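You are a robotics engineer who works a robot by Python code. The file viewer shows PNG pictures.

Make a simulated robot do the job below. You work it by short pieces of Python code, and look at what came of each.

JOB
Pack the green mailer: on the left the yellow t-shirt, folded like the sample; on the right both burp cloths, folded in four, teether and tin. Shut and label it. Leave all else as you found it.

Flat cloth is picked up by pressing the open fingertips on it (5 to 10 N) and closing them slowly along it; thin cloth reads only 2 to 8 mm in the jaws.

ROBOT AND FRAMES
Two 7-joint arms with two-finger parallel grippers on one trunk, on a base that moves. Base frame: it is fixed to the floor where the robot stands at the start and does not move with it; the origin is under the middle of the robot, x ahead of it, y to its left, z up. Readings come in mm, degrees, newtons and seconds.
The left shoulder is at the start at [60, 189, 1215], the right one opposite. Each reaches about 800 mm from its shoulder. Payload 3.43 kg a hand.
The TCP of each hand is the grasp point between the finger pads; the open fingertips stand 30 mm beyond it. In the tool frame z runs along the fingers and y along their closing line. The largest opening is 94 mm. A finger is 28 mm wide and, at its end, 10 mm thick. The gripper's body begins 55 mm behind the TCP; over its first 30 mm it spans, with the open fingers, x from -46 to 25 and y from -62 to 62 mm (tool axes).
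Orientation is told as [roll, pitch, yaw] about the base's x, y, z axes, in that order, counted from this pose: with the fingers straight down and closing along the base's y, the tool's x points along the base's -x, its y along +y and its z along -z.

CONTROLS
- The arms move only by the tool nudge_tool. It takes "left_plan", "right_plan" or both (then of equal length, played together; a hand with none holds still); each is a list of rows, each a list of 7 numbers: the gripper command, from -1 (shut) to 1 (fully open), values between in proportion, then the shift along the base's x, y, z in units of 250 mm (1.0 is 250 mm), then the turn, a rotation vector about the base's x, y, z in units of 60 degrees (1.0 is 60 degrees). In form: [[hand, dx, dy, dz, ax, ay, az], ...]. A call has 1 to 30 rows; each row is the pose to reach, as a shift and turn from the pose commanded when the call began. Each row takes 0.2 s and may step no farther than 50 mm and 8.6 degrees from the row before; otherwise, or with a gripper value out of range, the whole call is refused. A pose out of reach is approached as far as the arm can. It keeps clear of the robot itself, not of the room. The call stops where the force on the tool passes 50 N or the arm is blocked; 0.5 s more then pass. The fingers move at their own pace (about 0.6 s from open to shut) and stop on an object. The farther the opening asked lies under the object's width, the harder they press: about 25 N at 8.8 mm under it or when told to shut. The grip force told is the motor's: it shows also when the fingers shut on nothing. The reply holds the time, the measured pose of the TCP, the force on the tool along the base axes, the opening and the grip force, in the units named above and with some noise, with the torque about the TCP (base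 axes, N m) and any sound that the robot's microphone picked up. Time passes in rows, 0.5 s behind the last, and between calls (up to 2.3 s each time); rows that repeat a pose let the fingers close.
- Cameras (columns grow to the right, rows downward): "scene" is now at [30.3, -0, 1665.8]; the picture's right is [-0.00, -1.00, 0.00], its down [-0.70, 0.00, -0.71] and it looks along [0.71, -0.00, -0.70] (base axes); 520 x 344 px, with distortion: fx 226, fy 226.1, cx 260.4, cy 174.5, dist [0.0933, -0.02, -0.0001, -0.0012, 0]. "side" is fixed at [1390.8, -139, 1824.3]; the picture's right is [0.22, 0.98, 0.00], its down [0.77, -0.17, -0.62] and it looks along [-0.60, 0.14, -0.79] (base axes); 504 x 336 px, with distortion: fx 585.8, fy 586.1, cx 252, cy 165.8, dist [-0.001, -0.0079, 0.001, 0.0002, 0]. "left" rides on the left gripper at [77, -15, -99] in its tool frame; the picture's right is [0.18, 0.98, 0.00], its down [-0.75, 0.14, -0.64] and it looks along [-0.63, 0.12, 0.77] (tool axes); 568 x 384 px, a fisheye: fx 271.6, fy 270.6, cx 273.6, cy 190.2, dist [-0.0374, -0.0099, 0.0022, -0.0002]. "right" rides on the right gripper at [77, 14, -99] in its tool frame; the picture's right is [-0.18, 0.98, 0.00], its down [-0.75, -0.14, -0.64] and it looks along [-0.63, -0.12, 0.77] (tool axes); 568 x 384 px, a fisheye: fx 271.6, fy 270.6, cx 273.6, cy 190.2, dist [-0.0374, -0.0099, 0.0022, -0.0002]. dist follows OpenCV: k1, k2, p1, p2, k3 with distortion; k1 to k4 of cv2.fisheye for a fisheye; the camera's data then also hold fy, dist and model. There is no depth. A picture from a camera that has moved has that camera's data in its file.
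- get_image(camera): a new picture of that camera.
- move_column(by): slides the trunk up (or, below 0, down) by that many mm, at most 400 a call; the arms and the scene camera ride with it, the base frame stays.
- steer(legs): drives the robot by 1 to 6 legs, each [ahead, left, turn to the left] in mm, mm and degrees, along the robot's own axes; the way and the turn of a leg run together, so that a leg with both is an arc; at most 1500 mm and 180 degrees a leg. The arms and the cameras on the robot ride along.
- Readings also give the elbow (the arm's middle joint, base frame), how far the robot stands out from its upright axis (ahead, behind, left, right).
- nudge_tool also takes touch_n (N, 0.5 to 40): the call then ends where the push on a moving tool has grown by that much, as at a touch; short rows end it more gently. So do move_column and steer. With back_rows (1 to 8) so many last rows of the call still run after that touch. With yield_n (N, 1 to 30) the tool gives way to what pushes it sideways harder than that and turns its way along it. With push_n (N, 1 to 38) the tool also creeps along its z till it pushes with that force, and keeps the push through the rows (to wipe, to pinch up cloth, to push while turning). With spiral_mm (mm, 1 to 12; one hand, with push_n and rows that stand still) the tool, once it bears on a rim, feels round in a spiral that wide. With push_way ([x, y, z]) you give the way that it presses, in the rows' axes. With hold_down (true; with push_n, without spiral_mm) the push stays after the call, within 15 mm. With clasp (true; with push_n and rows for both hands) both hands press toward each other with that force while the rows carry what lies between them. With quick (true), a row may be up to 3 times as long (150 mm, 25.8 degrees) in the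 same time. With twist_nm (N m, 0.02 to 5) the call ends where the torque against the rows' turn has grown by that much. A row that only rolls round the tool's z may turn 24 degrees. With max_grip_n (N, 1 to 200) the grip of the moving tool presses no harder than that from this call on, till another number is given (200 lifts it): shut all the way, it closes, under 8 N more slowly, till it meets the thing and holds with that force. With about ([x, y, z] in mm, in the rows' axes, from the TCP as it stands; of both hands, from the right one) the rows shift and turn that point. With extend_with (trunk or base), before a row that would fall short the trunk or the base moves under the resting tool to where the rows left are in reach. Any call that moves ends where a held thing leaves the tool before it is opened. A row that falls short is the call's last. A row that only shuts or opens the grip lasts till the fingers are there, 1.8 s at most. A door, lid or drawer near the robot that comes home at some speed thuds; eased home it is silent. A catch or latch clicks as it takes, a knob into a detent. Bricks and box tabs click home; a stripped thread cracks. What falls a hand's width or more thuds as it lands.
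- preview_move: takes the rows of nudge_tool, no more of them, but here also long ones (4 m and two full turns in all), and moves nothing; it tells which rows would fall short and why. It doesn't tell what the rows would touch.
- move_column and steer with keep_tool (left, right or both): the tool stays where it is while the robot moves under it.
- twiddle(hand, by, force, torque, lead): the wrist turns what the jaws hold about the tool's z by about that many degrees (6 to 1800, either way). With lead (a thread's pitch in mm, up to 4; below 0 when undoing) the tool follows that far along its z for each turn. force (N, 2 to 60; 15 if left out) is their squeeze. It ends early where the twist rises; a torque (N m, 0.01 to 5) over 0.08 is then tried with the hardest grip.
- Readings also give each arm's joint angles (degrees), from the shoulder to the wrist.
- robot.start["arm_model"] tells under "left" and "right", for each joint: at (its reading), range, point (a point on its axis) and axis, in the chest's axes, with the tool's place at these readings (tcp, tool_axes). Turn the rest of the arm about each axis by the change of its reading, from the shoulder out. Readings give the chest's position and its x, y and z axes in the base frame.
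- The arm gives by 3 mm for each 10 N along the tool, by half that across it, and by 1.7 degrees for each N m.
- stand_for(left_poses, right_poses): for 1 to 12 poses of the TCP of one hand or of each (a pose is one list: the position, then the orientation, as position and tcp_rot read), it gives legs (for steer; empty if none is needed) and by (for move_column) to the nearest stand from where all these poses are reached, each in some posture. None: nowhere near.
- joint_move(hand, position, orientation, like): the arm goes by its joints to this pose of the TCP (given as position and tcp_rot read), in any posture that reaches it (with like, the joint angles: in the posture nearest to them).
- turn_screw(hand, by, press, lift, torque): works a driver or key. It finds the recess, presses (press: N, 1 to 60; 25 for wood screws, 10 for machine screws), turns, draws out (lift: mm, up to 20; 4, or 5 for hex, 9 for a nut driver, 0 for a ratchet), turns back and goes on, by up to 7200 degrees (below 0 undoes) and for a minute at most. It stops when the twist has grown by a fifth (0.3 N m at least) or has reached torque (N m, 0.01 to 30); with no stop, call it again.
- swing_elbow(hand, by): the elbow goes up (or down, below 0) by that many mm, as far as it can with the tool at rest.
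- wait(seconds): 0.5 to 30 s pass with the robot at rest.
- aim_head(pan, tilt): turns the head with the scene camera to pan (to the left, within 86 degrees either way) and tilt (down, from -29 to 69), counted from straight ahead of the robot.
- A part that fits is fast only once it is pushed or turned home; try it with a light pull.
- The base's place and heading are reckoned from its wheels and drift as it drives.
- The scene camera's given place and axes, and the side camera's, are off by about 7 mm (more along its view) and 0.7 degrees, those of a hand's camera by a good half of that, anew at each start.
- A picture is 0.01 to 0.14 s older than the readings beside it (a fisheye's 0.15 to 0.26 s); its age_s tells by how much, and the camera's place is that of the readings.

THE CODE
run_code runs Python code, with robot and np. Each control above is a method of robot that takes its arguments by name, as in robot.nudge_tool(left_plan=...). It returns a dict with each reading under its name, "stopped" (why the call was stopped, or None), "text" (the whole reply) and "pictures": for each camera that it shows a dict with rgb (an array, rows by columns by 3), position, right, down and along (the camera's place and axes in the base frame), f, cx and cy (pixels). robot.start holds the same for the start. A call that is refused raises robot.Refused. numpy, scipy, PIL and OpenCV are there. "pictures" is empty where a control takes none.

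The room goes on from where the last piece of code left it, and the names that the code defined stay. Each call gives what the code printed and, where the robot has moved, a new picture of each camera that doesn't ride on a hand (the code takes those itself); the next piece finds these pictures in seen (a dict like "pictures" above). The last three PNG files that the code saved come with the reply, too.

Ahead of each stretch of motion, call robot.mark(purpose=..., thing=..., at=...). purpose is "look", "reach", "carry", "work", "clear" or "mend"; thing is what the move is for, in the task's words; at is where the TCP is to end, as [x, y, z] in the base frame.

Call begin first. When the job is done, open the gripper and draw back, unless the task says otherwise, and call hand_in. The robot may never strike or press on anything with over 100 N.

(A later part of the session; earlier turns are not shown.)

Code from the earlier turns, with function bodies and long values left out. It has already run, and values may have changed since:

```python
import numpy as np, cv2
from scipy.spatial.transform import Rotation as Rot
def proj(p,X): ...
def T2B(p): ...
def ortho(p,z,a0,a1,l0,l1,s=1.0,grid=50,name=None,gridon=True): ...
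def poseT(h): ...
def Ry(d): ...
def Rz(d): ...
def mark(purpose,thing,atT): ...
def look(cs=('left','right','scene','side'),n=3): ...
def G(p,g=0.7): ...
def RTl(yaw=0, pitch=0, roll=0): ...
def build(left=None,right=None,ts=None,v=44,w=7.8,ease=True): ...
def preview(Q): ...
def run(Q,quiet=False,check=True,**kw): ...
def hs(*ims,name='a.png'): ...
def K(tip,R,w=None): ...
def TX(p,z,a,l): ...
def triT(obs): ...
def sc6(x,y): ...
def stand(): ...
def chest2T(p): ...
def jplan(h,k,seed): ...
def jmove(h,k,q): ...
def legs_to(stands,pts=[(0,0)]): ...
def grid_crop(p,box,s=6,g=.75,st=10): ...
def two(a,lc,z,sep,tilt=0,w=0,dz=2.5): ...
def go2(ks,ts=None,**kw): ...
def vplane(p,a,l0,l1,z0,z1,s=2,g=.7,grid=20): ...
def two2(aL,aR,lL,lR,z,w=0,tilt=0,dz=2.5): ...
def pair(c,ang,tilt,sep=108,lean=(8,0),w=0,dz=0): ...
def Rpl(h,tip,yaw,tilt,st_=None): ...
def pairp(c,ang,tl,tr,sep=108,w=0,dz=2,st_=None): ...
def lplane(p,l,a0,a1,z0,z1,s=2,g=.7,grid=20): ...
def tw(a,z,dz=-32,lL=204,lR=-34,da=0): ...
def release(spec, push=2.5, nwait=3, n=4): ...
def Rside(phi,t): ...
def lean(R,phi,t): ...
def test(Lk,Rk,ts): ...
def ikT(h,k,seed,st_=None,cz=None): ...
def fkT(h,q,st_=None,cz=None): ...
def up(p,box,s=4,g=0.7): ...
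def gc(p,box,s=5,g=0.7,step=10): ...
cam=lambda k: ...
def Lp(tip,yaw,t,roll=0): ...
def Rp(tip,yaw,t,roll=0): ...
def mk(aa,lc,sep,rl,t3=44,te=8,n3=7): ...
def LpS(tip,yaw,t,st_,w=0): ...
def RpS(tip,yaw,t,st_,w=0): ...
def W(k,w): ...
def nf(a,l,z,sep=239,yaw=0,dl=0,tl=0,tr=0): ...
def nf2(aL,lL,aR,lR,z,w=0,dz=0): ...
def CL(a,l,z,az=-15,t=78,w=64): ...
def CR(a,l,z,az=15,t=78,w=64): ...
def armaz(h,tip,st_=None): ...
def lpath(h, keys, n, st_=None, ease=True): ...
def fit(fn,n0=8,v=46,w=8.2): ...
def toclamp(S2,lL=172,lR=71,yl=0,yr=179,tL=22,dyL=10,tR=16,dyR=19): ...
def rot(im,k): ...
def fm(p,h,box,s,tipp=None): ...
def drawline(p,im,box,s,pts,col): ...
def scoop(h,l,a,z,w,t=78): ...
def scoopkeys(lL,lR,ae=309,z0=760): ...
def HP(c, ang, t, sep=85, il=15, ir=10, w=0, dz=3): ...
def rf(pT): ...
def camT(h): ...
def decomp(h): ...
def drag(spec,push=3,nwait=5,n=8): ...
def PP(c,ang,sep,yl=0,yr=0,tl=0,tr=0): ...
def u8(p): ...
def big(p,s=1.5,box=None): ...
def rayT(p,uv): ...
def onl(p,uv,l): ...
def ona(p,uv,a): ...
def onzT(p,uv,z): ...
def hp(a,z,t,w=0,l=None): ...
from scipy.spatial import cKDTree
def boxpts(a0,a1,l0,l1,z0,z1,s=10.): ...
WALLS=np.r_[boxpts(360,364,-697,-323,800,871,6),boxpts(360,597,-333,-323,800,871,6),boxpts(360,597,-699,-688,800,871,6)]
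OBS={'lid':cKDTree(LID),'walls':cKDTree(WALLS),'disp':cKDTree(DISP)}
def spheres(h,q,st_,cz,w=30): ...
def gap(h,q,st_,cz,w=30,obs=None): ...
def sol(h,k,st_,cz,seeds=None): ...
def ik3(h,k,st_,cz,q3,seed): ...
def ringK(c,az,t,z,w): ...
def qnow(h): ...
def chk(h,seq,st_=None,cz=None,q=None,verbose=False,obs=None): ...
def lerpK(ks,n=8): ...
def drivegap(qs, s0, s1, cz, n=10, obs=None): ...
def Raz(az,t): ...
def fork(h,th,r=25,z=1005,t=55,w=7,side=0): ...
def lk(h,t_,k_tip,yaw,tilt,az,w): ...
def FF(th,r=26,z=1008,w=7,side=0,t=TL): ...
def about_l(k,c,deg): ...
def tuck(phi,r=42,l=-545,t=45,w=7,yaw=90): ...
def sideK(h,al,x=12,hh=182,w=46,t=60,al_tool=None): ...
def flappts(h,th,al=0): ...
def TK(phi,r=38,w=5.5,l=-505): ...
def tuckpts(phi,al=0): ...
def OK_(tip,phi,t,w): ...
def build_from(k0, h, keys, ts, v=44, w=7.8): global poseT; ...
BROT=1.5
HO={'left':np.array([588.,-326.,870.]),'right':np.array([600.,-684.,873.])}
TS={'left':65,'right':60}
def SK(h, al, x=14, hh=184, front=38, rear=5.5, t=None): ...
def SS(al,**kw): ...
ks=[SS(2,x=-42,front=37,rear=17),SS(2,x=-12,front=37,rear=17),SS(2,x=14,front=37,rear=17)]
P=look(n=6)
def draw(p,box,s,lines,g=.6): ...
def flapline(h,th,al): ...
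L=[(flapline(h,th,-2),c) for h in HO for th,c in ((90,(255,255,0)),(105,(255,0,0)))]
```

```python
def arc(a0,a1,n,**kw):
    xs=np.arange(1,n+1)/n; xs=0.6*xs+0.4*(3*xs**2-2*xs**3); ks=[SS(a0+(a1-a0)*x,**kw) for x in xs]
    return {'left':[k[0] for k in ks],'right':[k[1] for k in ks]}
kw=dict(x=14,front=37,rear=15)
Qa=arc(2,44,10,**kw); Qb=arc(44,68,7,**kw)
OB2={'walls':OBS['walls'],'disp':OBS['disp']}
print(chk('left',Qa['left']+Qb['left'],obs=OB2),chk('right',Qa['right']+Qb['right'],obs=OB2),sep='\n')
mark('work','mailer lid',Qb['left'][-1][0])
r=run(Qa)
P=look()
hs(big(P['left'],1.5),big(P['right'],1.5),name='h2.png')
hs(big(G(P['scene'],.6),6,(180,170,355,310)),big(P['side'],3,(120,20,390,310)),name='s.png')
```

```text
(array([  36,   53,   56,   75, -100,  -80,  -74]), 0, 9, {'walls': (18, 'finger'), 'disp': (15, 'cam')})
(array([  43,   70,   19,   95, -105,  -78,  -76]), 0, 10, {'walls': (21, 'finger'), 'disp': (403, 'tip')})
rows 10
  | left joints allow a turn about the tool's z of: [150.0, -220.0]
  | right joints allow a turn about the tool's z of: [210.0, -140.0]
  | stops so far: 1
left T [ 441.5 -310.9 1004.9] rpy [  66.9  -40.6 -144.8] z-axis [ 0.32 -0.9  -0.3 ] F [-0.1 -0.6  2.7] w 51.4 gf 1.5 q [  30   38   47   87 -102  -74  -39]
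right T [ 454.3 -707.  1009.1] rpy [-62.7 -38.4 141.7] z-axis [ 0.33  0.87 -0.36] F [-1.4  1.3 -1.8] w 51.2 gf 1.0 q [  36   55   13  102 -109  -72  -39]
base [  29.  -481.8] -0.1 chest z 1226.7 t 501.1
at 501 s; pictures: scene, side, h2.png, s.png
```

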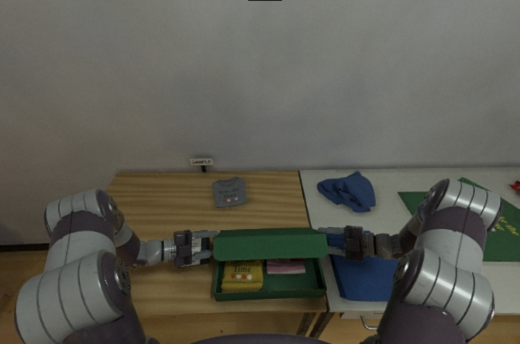

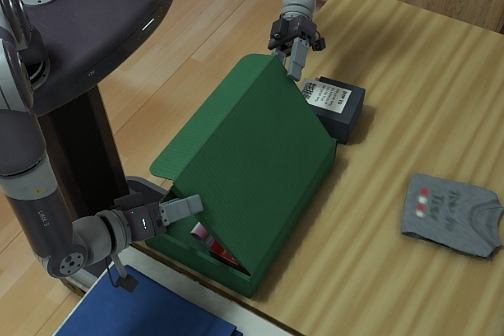

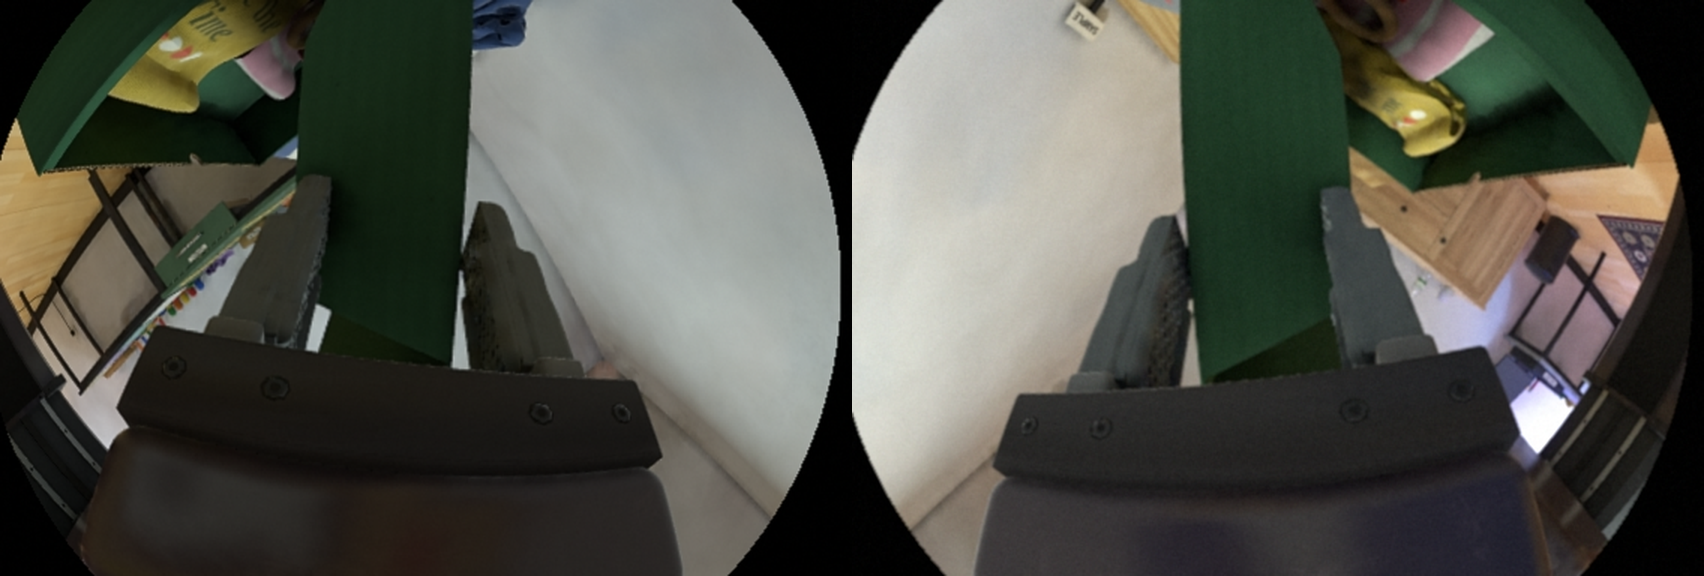

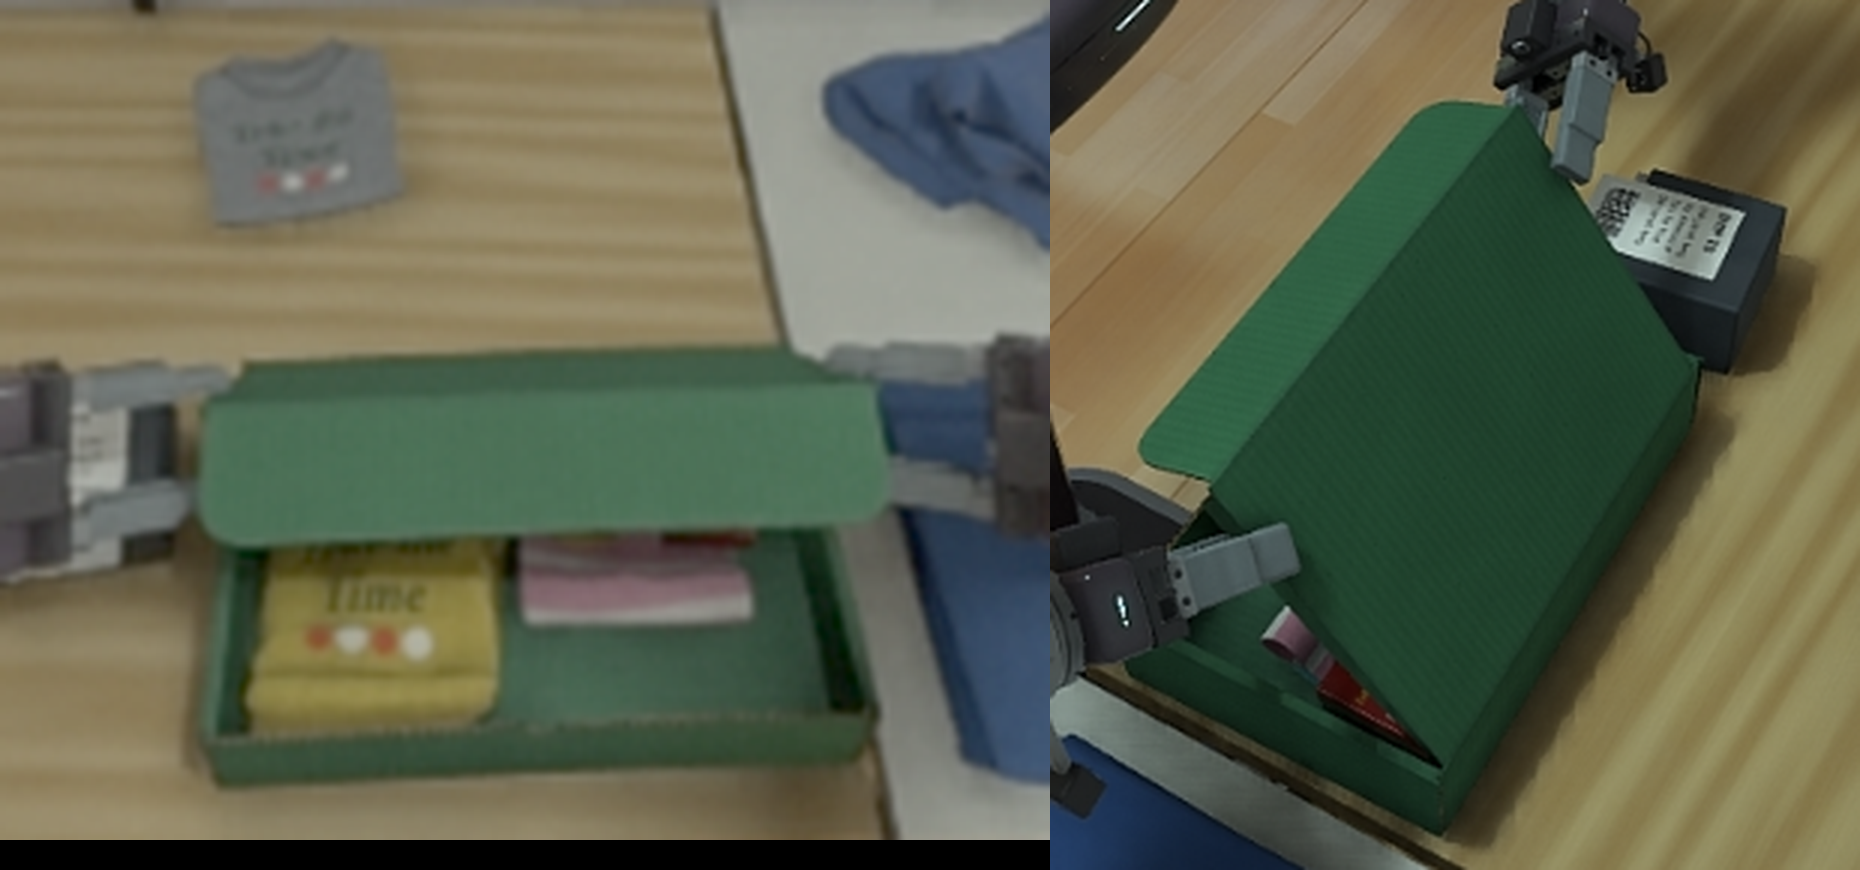

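```python
r=run(Qb)
P=look()
hs(big(P['left'],1.5),big(P['right'],1.5),name='h2.png')
hs(big(G(P['scene'],.6),6,(180,190,355,320)),big(P['side'],3,(110,40,380,310)),name='s.png')
hs(lplane(P['left'],-328,300,520,840,1000,s=3.8,grid=10),lplane(P['right'],-690,300,520,840,1000,s=3.8,grid=10),name='h.png')
```

```text
rows 7
  | left joints allow a turn about the tool's z of: [110.0, -250.0]
  | right joints allow a turn about the tool's z of: [250.0, -100.0]
  | stops so far: 1
left T [ 401.3 -312.3  933. ] rpy [  80.5  -19.8 -152.1] z-axis [ 0.41 -0.9  -0.16] F [ 0.4 -1.9  4.1] w 51.5 gf 1.6 q [  36   53   56   75 -100  -80  -74]
right T [ 411.4 -708.1  937. ] rpy [-78.5 -18.9 149.8] z-axis [ 0.44  0.88 -0.19] F [-1.1  2.2 -4.4] w 51.2 gf 1.0 q [  43   69   22   94 -106  -78  -75]
base [  29.  -481.8] -0.1 chest z 1226.7 t 503.1
at 503 s; pictures: scene, side, h2.png, s.png, h.png
```

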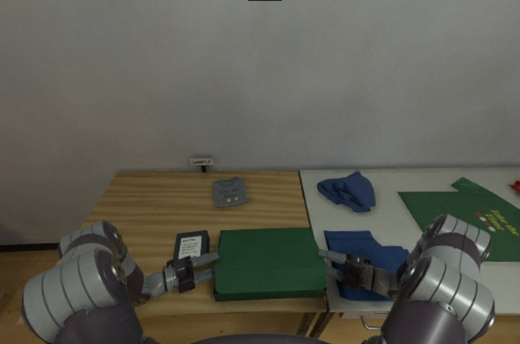

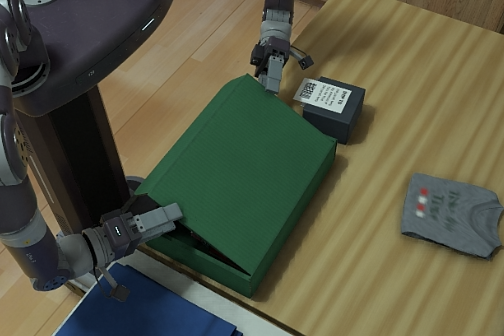

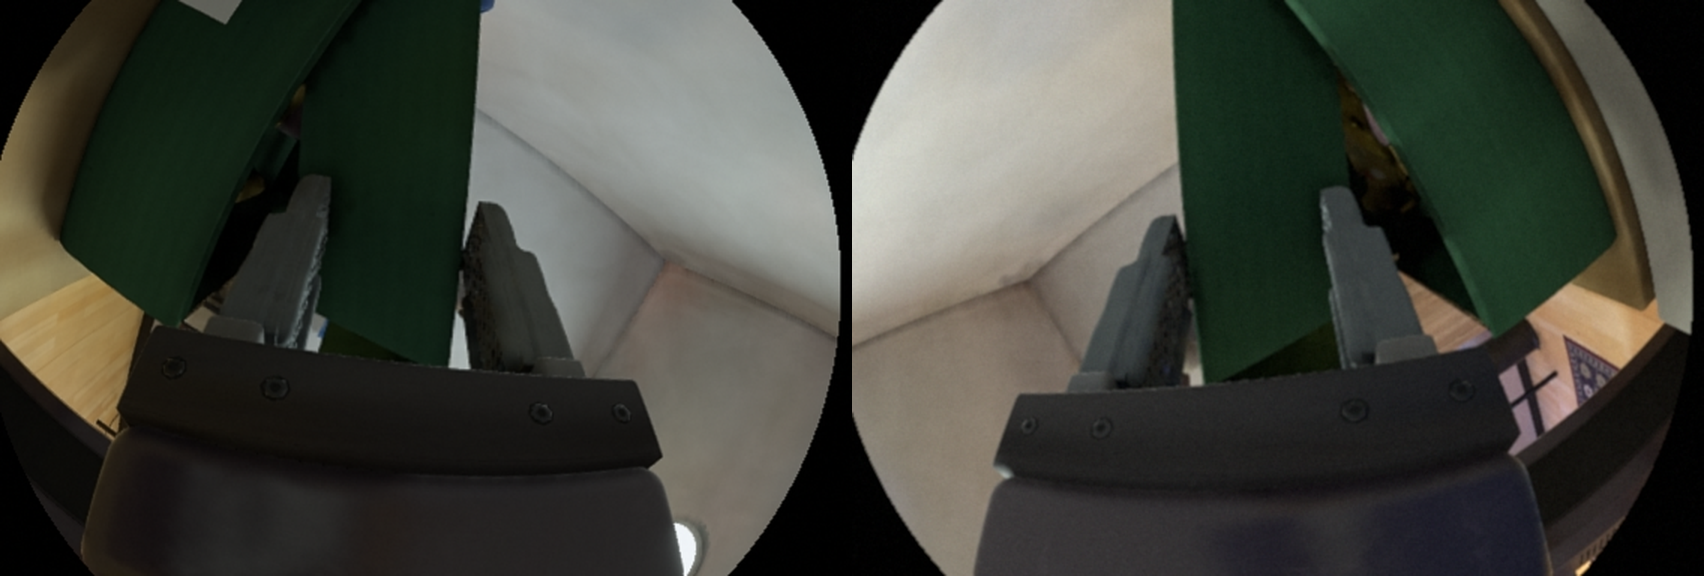

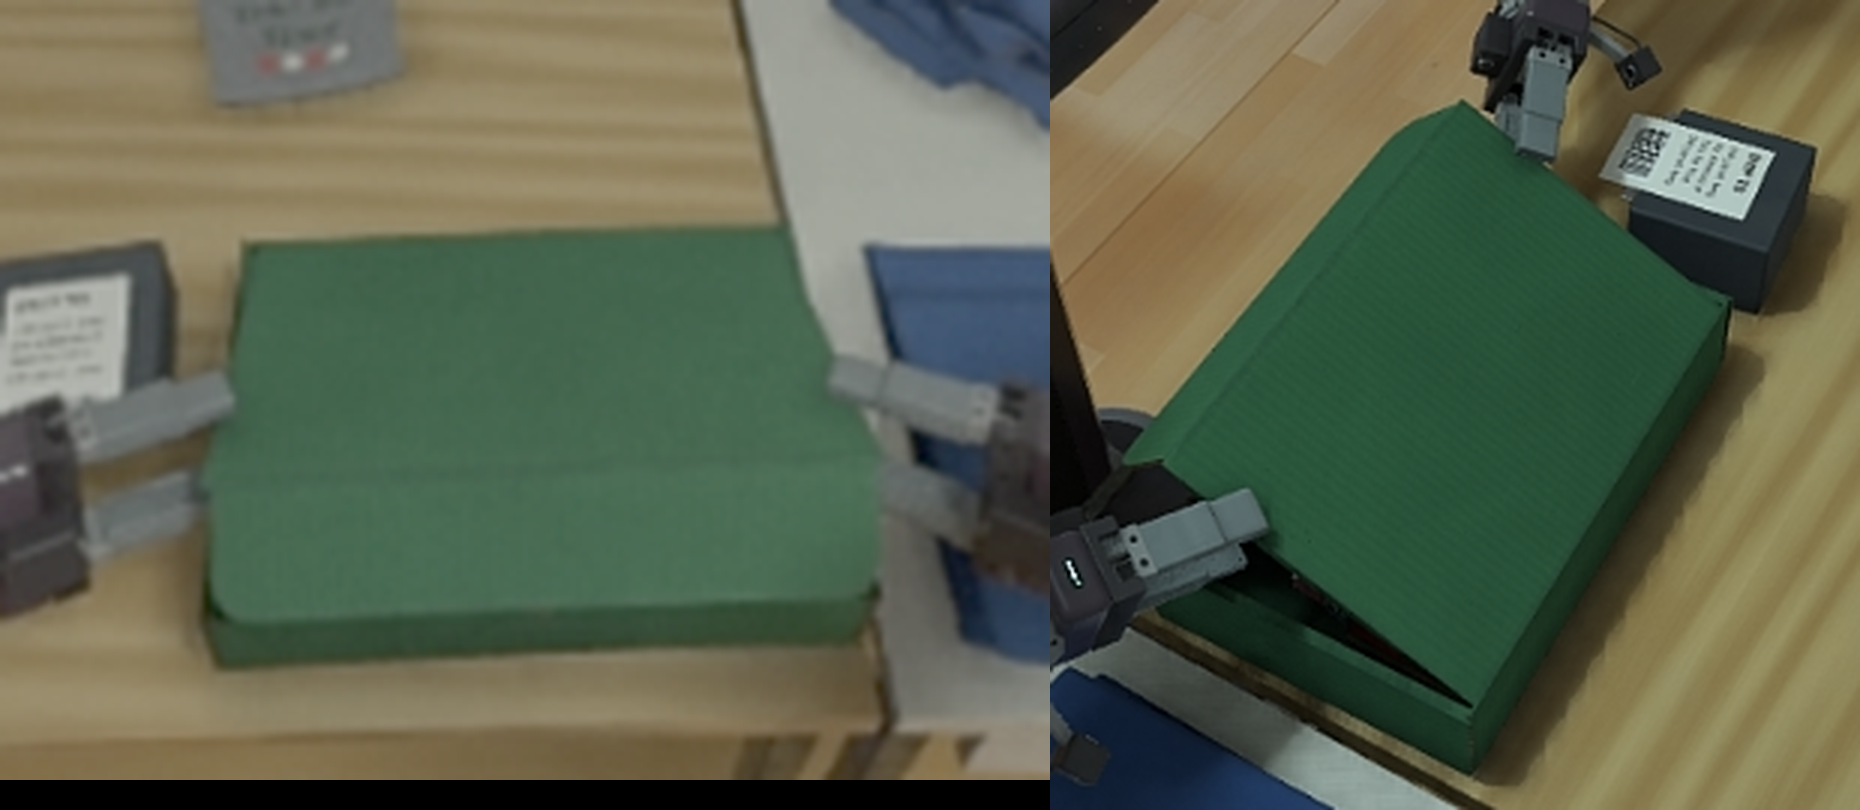

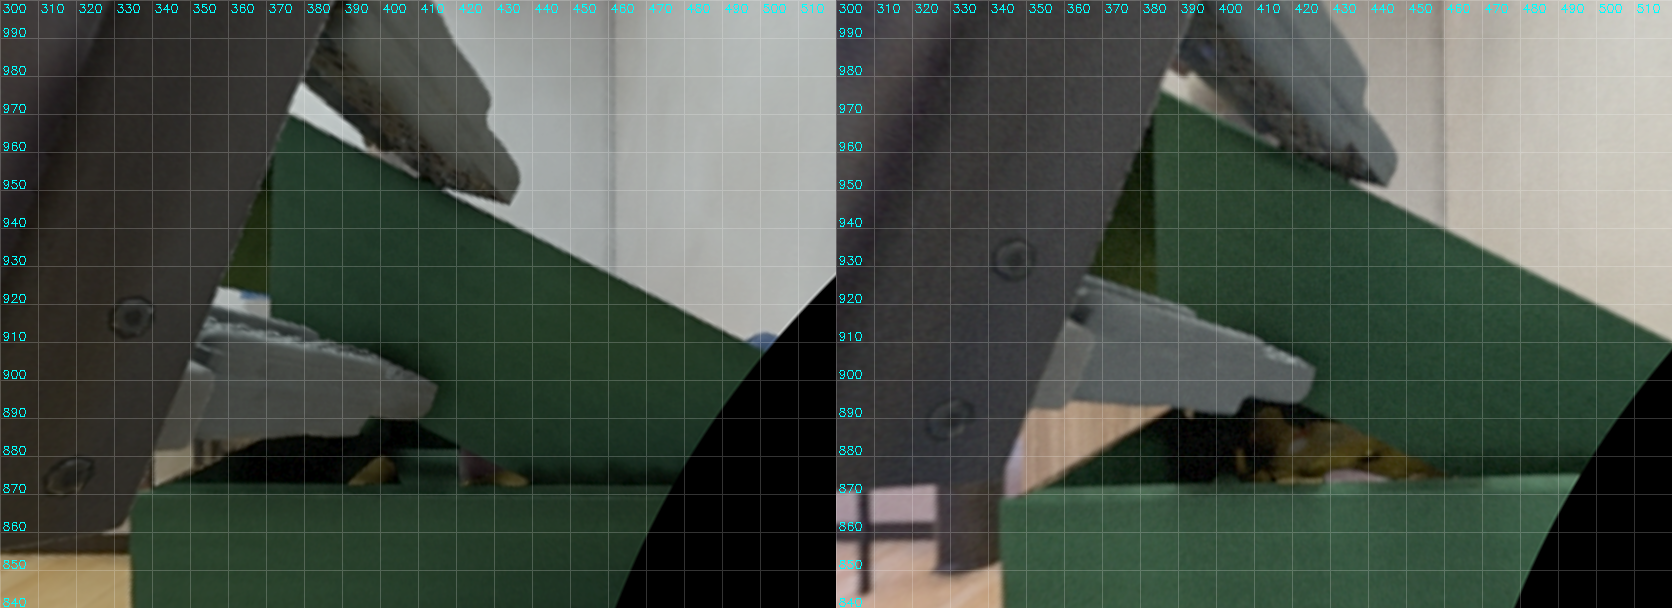

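```python
BOLD=BROT; HOLD={h:HO[h].copy() for h in HO}
kLnow=Qb['left'][-1]; kRnow=Qb['right'][-1]
kLout=SK('left',68,x=-24,front=37,rear=19); kRout=SK('right',68,x=-26,front=37,rear=19)
HN={'left':np.array([575.,-327.,869.5]),'right':np.array([591.,-685.,873.])}; BN=2.0
def lidpt(h,al,hh,l,n=2.5):
    return HN[h]+Rz(BN)@Ry(-al)@np.array([n,l-HN[h][1],hh])
def tipon(p,nrm,R,w=0):
    # tip centre such that the lowest corner of the shut fingertips (against nrm) is at p
    cs=[R@np.array([x,y,0]) for x in (-13,13) for y in (-(w/2+9),w/2+9)]; d=np.array([c@nrm for c in cs]); return np.array(p)-np.mean([c for c,di in zip(cs,d) if di<d.min()+1.5],0)
def lidn(al): return Rz(BN)@Ry(-al)@np.array([1.,0,0])
RP=lean(RTl(-160),-80,26)
def PRS(al,up=0,hh=112,l=-500,R=None,h='left'):
    R=RP if R is None else R; return K(tipon(lidpt(h,al,hh,l),lidn(al),R)+lidn(al)*up,R,0)
def lidcloud(al,phi):
    g=[lidpt('left',al,hh,l) for hh in np.arange(0,237,6.) for l in np.arange(-685,-326,6.)]
    c=[lidpt('left',al,236,l,0)+Rz(BN)@Ry(-al-phi)@np.array([0,0,r_]) for r_ in np.arange(0,67,6.) for l in np.arange(-680,-331,6.)]
    return np.array(g+c)
OB3={'lid':cKDTree(lidcloud(63.6,72)),'walls':cKDTree(WALLS+[-12,3,0]),'disp':OBS['disp']}
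print(decomp('left'))
k2=K((425,-300,1000),lean(RTl(-157),-70,60),24); k3=K((460,-420,992),lean(RTl(-160),-78,36),0)
ks=[kLout,k2,k3,PRS(63.6,18),PRS(64.5)]
Q=build(left=ks,ts=[3,4,4,3,3]); print(len(Q['left']),chk('left',Q['left'],obs=OB3,verbose=True),preview(Q))
hs(ortho(G(P['scene'],.55),871,300,640,-760,-260,s=3,grid=20),name='h3.png')
```

```text
(np.float64(-135.29084294683636), np.float64(81.06637745405887), np.float64(-57.29554261027664))
[ 401. -302.  933.] [  37   54   55   74 -102  -80  -73] 0 {'lid': (7, 'tip'), 'walls': (20, 'tip'), 'disp': (16, 'cam')}
[ 401. -284.  934.] [  40   54   54   73 -105  -81  -71] 0 {'lid': (24, 'tip'), 'walls': (26, 'tip'), 'disp': (26, 'cam')}
[ 401. -274.  935.] [  42   55   53   72 -107  -81  -70] 0 {'lid': (34, 'tip'), 'walls': (32, 'tip'), 'disp': (33, 'cam')}
[ 402. -274.  944.] [  41   51   54   74 -107  -80  -70] 0 {'lid': (34, 'tip'), 'walls': (42, 'tip'), 'disp': (42, 'cam')}
[ 404. -274.  964.] [  40   45   54   78 -108  -77  -72] 0 {'lid': (40, 'tip'), 'walls': (61, 'tip'), 'disp': (61, 'finger')}
[ 407. -274.  987.] [  39   36   54   83 -109  -73  -73] 0 {'lid': (37, 'tip'), 'walls': (85, 'tip'), 'disp': (82, 'finger')}
[ 411. -275. 1007.] [  37   29   54   87 -110  -69  -73] 0 {'lid': (44, 'tip'), 'walls': (105, 'tip'), 'disp': (102, 'tip')}
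[ 416. -276. 1015.] [  35   24   53   89 -111  -64  -72] 0 {'lid': (50, 'tip'), 'walls': (115, 'tip'), 'disp': (111, 'tip')}
[ 423. -291. 1016.] [  30   21   53   91 -111  -58  -70] 0 {'lid': (42, 'tip'), 'walls': (114, 'tip'), 'disp': (116, 'tip')}
[ 433. -326. 1016.] [  20   18   52   93 -109  -51  -64] 0 {'lid': (35, 'tip'), 'walls': (114, 'tip'), 'disp': (125, 'tip')}
[ 445. -368. 1016.] [  10   17   49   95 -108  -43  -54] 0 {'lid': (41, 'tip'), 'walls': (123, 'tip'), 'disp': (143, 'finger')}
[ 456. -403. 1016.] [   1   19   45   94 -110  -38  -44] 0 {'lid': (46, 'tip'), 'walls': (140, 'tip'), 'disp': (160, 'body')}
[ 470. -432. 1010.] [  -5   22   41   92 -113  -34  -36] 0 {'lid': (45, 'tip'), 'walls': (149, 'finger'), 'disp': (167, 'body')}
[ 485. -461.  996.] [ -10   29   37   88 -117  -31  -27] 0 {'lid': (38, 'tip'), 'walls': (153, 'body'), 'disp': (173, 'body')}
[ 498. -484.  980.] [ -14   35   33   85 -121  -29  -19] 0 {'lid': (29, 'tip'), 'walls': (151, 'body'), 'disp': (178, 'body')}
[ 503. -493.  968.] [ -16   38   32   83 -122  -28  -16] 0 {'lid': (20, 'tip'), 'walls': (147, 'body'), 'disp': (177, 'body')}
[ 501. -494.  959.] [ -16   39   33   82 -121  -27  -18] 0 {'lid': (12, 'tip'), 'walls': (141, 'body'), 'disp': (172, 'body')}
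[ 496. -494.  953.] [ -16   39   34   82 -119  -27  -20] 0 {'lid': (4, 'tip'), 'walls': (135, 'body'), 'disp': (167, 'body')}
[ 494. -494.  950.] [ -16   39   35   82 -118  -26  -21] 0 {'lid': (1, 'tip'), 'walls': (133, 'body'), 'disp': (166, 'body')}
19 (array([ -16,   39,   35,   82, -118,  -26,  -21]), 0, 11, {'lid': (1, 'tip'), 'walls': (20, 'tip'), 'disp': (16, 'cam')}) every row is in reach
at 503 s; pictures: scene, side, h3.png
```

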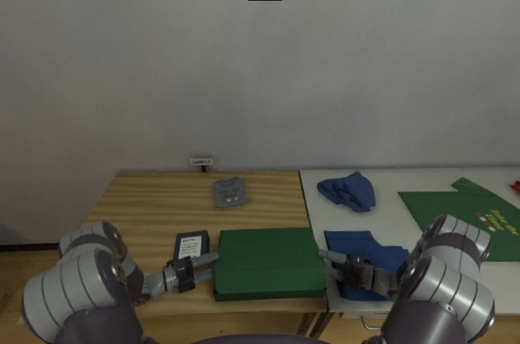

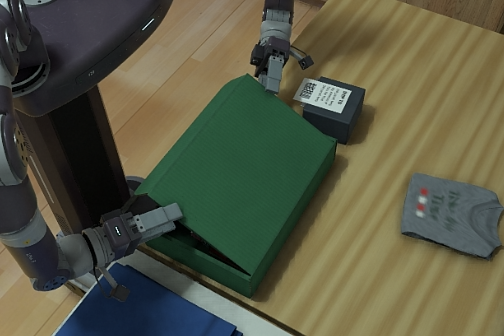

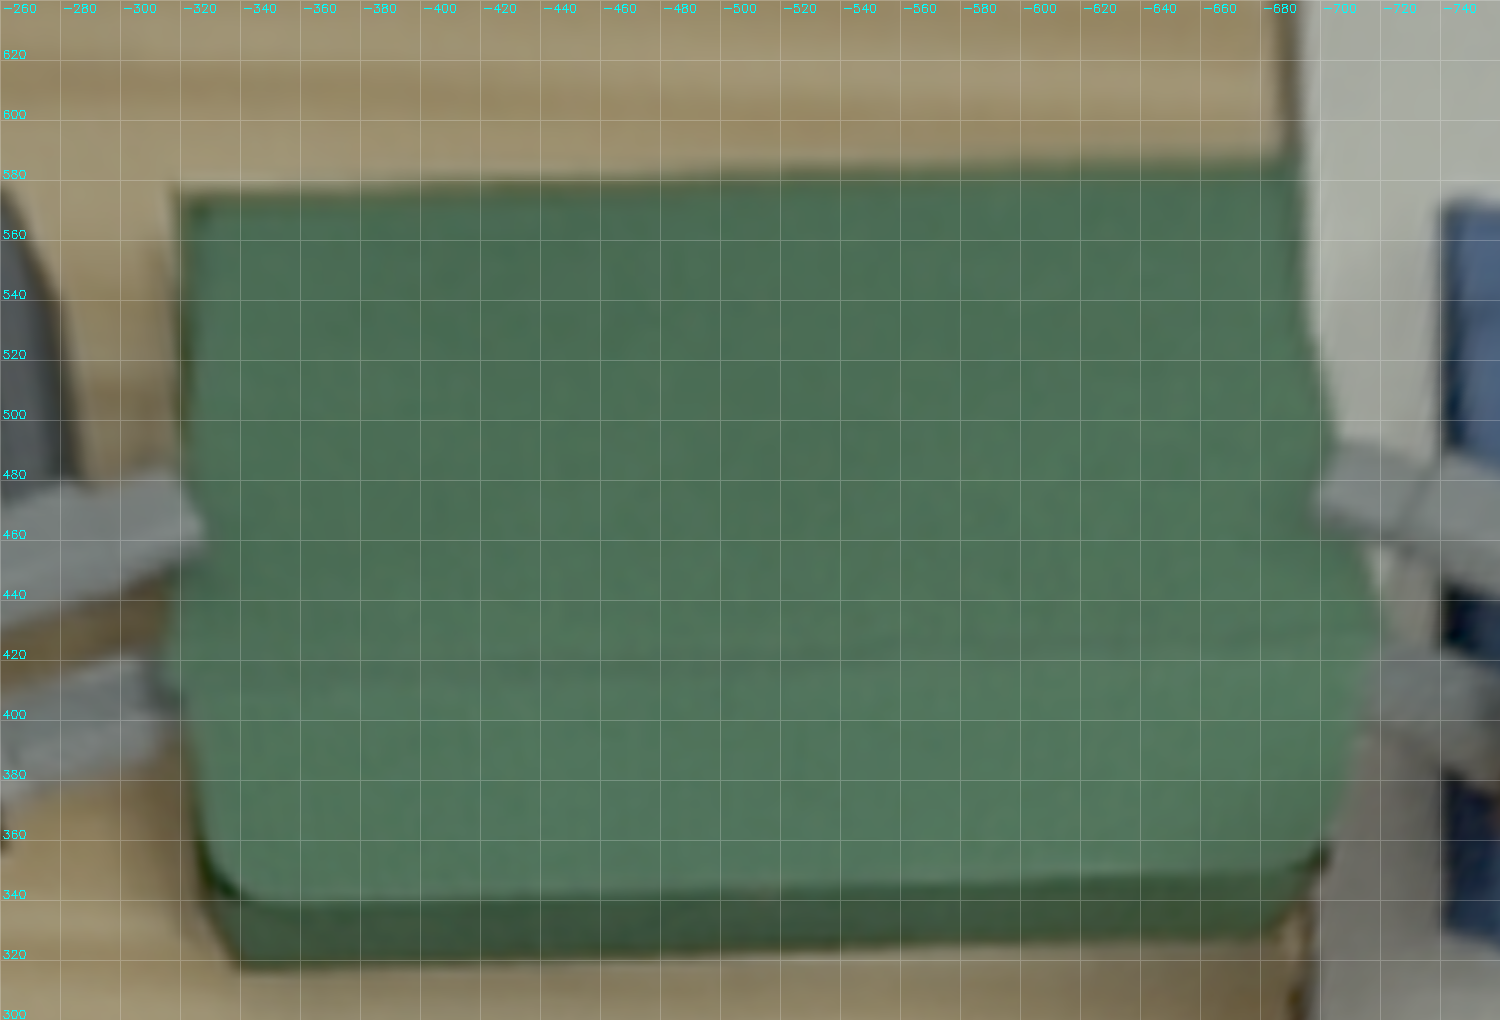

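```python
def SK2(h,al,x,rho):
    s=1 if h=='left' else -1; k=SK(h,al,x=x,front=37,rear=15); M=Rz(BOLD)@Ry(-al)
    Pu=HOLD[h]+M@np.array([15,-s*x,184+14*np.sin(np.radians(TS[h]))]); ax=M@np.array([0,0,1.])
    for sg in (1,-1):
        Rr=Rot.from_rotvec(ax*np.radians(sg*rho)).as_matrix(); k2_=(Pu+Rr@(k[0]-Pu),Rr@k[1],k[2])
        if (k2_[0]-k[0])@(M@[1,0,0])>=0: return k2_
kR1=SK2('right',68,22,32); kL1=SK2('left',68,22,32)
print(kR1[0].round(),kR1[1][:,2].round(2),kL1[0].round(),kL1[1][:,2].round(2))
Q=build(left=[SK2('left',68,16,16),kL1],right=[SK2('right',68,16,16),kR1],ts=[3,3])
print(len(Q['left']),chk('left',Q['left'],obs=OB3),chk('right',Q['right'],obs=OB3),preview(Q),sep='\n')
k2=(kL1[0]+[8,14,55],lean(RTl(-150),-72,46),44); k3=K((465,-420,990),lean(RTl(-158),-78,33),0)
tail=build_from(kL1,'left',[k2,k3,PRS(63.6,18),PRS(64.5)],[3,4,3,3]); c=chk('left',Q['left']); print(chk('left',tail,q=c[0],obs=OB3,verbose=True))
```

```text
[ 420. -708.  957.] [ 0.27  0.74 -0.61] [ 409. -311.  953.] [ 0.23 -0.76 -0.6 ]
6
(array([  27,   30,   55,   88, -105,  -54,  -72]), 0, 5, {'lid': (3, 'tip'), 'walls': (19, 'finger'), 'disp': (20, 'cam')})
(array([  34,   50,   21,  105, -107,  -53,  -79]), 0, 5, {'lid': (5, 'tip'), 'walls': (25, 'finger'), 'disp': (397, 'tip')})
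every row is in reach
[ 410. -307.  967.] [  27   28   54   90 -106  -53  -70] 0 {'lid': (17, 'tip'), 'walls': (52, 'tip'), 'disp': (66, 'tip')}
[ 413. -300.  993.] [  27   22   51   94 -109  -52  -64] 0 {'lid': (25, 'tip'), 'walls': (80, 'tip'), 'disp': (85, 'tip')}
[ 417. -297. 1008.] [  26   19   49   97 -111  -50  -59] 0 {'lid': (33, 'tip'), 'walls': (97, 'tip'), 'disp': (98, 'tip')}
[ 424. -309. 1011.] [  22   18   48   98 -111  -47  -56] 0 {'lid': (27, 'tip'), 'walls': (101, 'tip'), 'disp': (108, 'tip')}
[ 436. -338. 1013.] [  14   18   46   98 -110  -43  -51] 0 {'lid': (29, 'tip'), 'walls': (107, 'tip'), 'disp': (121, 'tip')}
[ 449. -374. 1015.] [   6   19   44   97 -111  -38  -45] 0 {'lid': (39, 'tip'), 'walls': (120, 'tip'), 'disp': (143, 'finger')}
[ 462. -404. 1015.] [   0   21   41   95 -113  -35  -38] 0 {'lid': (47, 'tip'), 'walls': (138, 'tip'), 'disp': (163, 'body')}
[ 474. -432. 1009.] [  -6   24   38   93 -115  -33  -31] 0 {'lid': (46, 'tip'), 'walls': (149, 'finger'), 'disp': (169, 'body')}
[ 488. -461.  995.] [ -11   30   34   89 -118  -30  -24] 0 {'lid': (39, 'tip'), 'walls': (154, 'body'), 'disp': (174, 'body')}
[ 498. -484.  979.] [ -14   36   32   86 -121  -28  -19] 0 {'lid': (29, 'tip'), 'walls': (151, 'body'), 'disp': (178, 'body')}
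[ 503. -493.  968.] [ -16   39   31   83 -122  -28  -17] 0 {'lid': (20, 'tip'), 'walls': (147, 'body'), 'disp': (177, 'body')}
[ 501. -494.  959.] [ -16   39   32   83 -120  -27  -18] 0 {'lid': (12, 'tip'), 'walls': (141, 'body'), 'disp': (172, 'body')}
[ 496. -494.  953.] [ -16   39   33   83 -118  -27  -20] 0 {'lid': (4, 'tip'), 'walls': (135, 'body'), 'disp': (167, 'body')}
[ 494. -494.  950.] [ -16   39   34   82 -117  -26  -21] 0 {'lid': (1, 'tip'), 'walls': (133, 'body'), 'disp': (166, 'body')}
(array([ -16,   39,   34,   82, -117,  -26,  -21]), 0, 8, {'lid': (1, 'tip'), 'walls': (52, 'tip'), 'disp': (66, 'tip')})
at 503 s; pictures: scene, side
```

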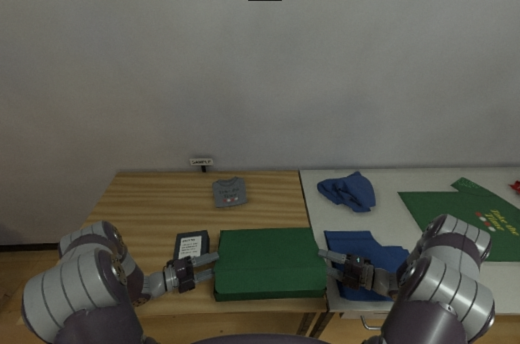

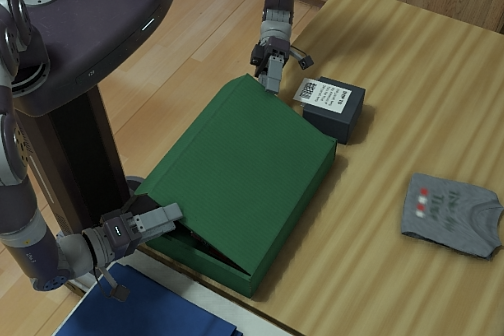

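```python
mark('work','mailer lid',kL1[0])
r=run(Q)
P=look(n=2)
hs(big(P['left'],1.5),big(P['right'],1.5),name='h2.png')
hs(big(G(P['scene'],.6),6,(180,190,355,320)),big(P['side'],3,(110,40,380,310)),name='s.png')
```

```text
rows 6
  | left joints allow a turn about the tool's z of: [110.0, -260.0]
  | right joints allow a turn about the tool's z of: [250.0, -100.0]
  | stops so far: 1
left T [ 409.3 -310.7  953.6] rpy [  52.5   -7.6 -157.1] z-axis [ 0.23 -0.76 -0.6 ] F [ 0.3 -0.2  2.4] w 51.0 gf 0.8 q [  27   30   56   88 -104  -54  -73]
right T [ 420.3 -708.4  957.3] rpy [-52.2  -4.5 156.1] z-axis [ 0.28  0.74 -0.61] F [-1.2  1.2 -1.8] w 51.1 gf 0.4 q [  35   45   29  101 -108  -54  -78]
base [  29.  -481.8] -0.1 chest z 1226.8 t 504.5
at 505 s; pictures: scene, side, h2.png, s.png
```

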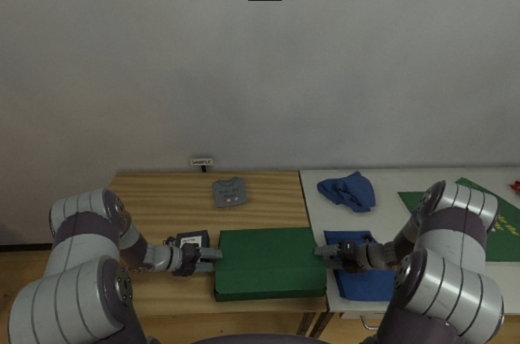

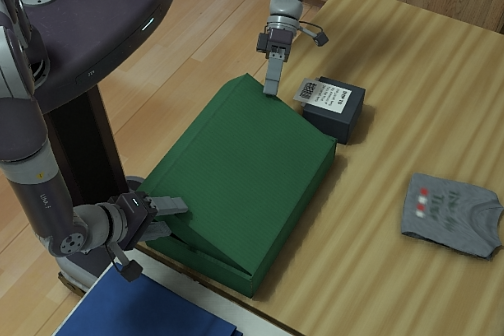

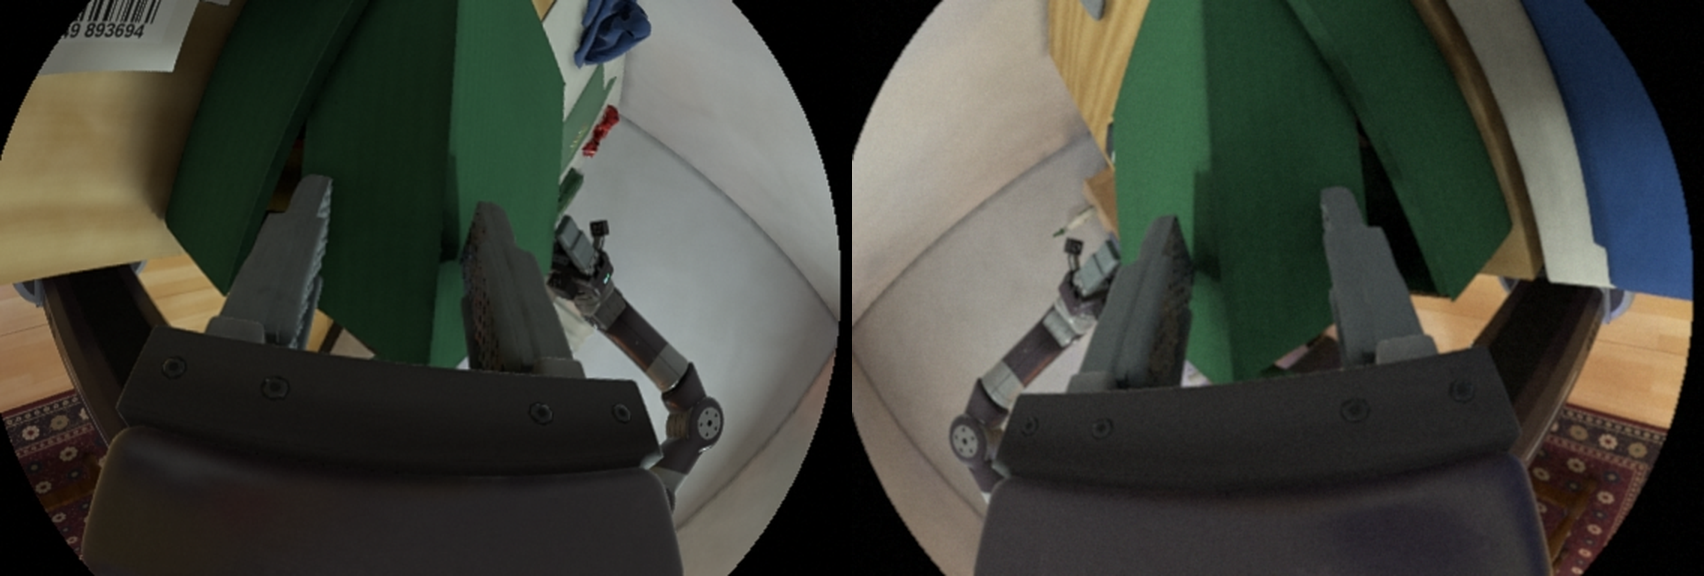

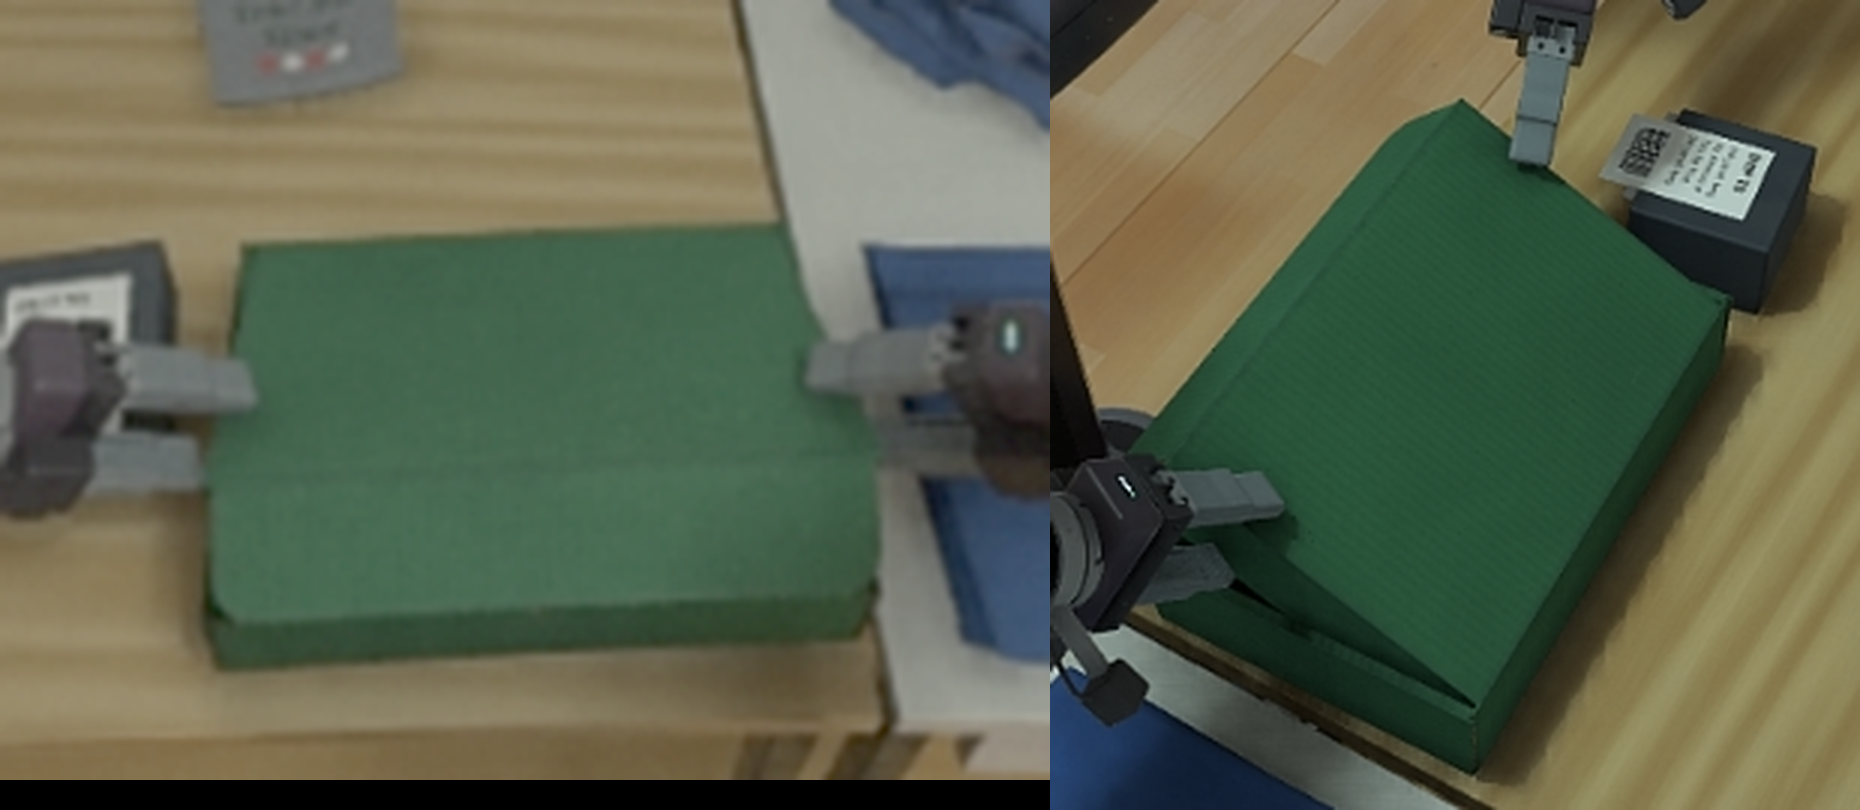

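```python
mark('work','mailer lid',tail[-1][0])
r=run({'left':tail})
P=look(n=2)
hs(big(P['left'],1.5),big(P['right'],1.5),name='h2.png')
hs(big(G(P['scene'],.6),6,(180,190,355,320)),big(P['side'],3,(110,40,380,310)),name='s.png')
# plan the right hand's way to the front
RPU=lean(RTl(90),0,28)
OB3['lid']=cKDTree(np.r_[lidcloud(64,72),lidcloud(70,72)])
p0,R0r=poseT('right')
ks=[(p0+[-5,-28,22],R0r,51),K((340,-735,985),lean(RTl(125),40,42),24),K((282,-640,960),lean(RTl(100),12,32),0),K((292,-525,918),RPU,0)]
QR=build(right=ks,ts=[3,4,4,5]); print(len(QR['right']),chk('right',QR['right'],obs=OB3,verbose=True),preview(QR))
```

```text
rows 14
  | left joints allow a turn about the tool's z of: [180.0, -200.0]
  | stops so far: 1
left T [ 494.9 -495.2  950.4] rpy [  25.4   -4.3 -161.2] z-axis [ 0.07 -0.43 -0.9 ] F [2.1 0.2 3.5] w 0.0 gf 19.9 q [ -16   39   33   84 -117  -26  -22]
right T [ 420.3 -708.8  957.3] rpy [-52.3  -4.7 156.2] z-axis [ 0.27  0.74 -0.61] F [-1.1  2.5 -2.2] w 51.0 gf 0.0 q [  35   45   29  101 -108  -54  -78]
base [  29.1 -481.8] -0.2 chest z 1226.7 t 507.8
[ 420. -715.  962.] [  35   45   28  100 -110  -54  -76] 0 {'lid': (14, 'tip'), 'walls': (48, 'tip'), 'disp': (405, 'tip')}
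[ 418. -728.  971.] [  37   45   27  101 -113  -55  -74] 0 {'lid': (21, 'tip'), 'walls': (61, 'tip'), 'disp': (420, 'tip')}
[ 415. -737.  979.] [  38   44   26  101 -115  -56  -73] 0 {'lid': (28, 'tip'), 'walls': (72, 'tip'), 'disp': (431, 'tip')}
[ 409. -740.  985.] [  40   42   26  103 -114  -55  -74] 0 {'lid': (30, 'tip'), 'walls': (80, 'tip'), 'disp': (437, 'tip')}
[ 395. -743.  992.] [  42   38   28  107 -111  -53  -76] 0 {'lid': (30, 'tip'), 'walls': (88, 'tip'), 'disp': (443, 'tip')}
[ 378. -745.  998.] [  44   33   31  113 -106  -49  -79] 0 {'lid': (29, 'tip'), 'walls': (96, 'tip'), 'disp': (451, 'tip')}
[ 359. -747. 1003.] [  46   27   34  118 -100  -46  -83] 0 {'lid': (31, 'tip'), 'walls': (102, 'tip'), 'disp': (458, 'tip')}
[ 340. -748. 1006.] [ 49  22  37 123 -93 -44 -88] 0 {'lid': (39, 'tip'), 'walls': (107, 'tip'), 'disp': (466, 'tip')}
[ 325. -748. 1007.] [ 51  18  41 127 -86 -42 -93] 0 {'lid': (49, 'tip'), 'walls': (112, 'tip'), 'disp': (472, 'tip')}
[ 310. -741. 1006.] [ 51  13  46 130 -76 -41 -98] 0 {'lid': (53, 'tip'), 'walls': (113, 'tip'), 'disp': (471, 'tip')}
[ 295. -722. 1002.] [  48    6   53  133  -63  -42 -104] 0 {'lid': (53, 'tip'), 'walls': (112, 'tip'), 'disp': (459, 'tip')}
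[ 281. -696.  997.] [  40    0   61  136  -46  -45 -107] 0 {'lid': (53, 'tip'), 'walls': (111, 'tip'), 'disp': (442, 'tip')}
[ 270. -668.  991.] [  21   -5   68  138  -26  -51 -103] 0 {'lid': (55, 'tip'), 'walls': (112, 'tip'), 'disp': (422, 'tip')}
[ 266. -643.  985.] [ -4  -6  70 138  -5 -54 -92] 0 {'lid': (54, 'tip'), 'walls': (109, 'tip'), 'disp': (402, 'tip')}
[ 268. -617.  978.] [-27  -3  69 135  11 -51 -80] 0 {'lid': (48, 'tip'), 'walls': (102, 'tip'), 'disp': (377, 'tip')}
[ 270. -586.  967.] [-43   1  67 130  25 -45 -74] 0 {'lid': (39, 'tip'), 'walls': (92, 'tip'), 'disp': (347, 'tip')}
[ 274. -556.  956.] [-51   6  65 125  34 -40 -72] 0 {'lid': (31, 'tip'), 'walls': (82, 'tip'), 'disp': (317, 'tip')}
[ 277. -534.  948.] [-56  10  62 121  40 -37 -73] 0 {'lid': (25, 'tip'), 'walls': (74, 'tip'), 'disp': (296, 'tip')}
[ 278. -525.  944.] [-57  12  61 119  42 -35 -73] 0 {'lid': (24, 'tip'), 'walls': (71, 'tip'), 'disp': (287, 'tip')}
19 (array([-57,  12,  61, 119,  42, -35, -73]), 0, 25, {'lid': (14, 'tip'), 'walls': (48, 'tip'), 'disp': (287, 'tip')}) right hand would fall short: row 12, 13, 14, 15, 16, 17, 18, 19 (row 12: the arm would meet the robot's body; short by 7.0 mm and 2.0 degrees; the last pose is in reach with the trunk moved by -150.0 mm; with extend_with the robot looks for a place from which the rows are in reach)
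at 508 s; pictures: scene, side, h2.png, s.png
```

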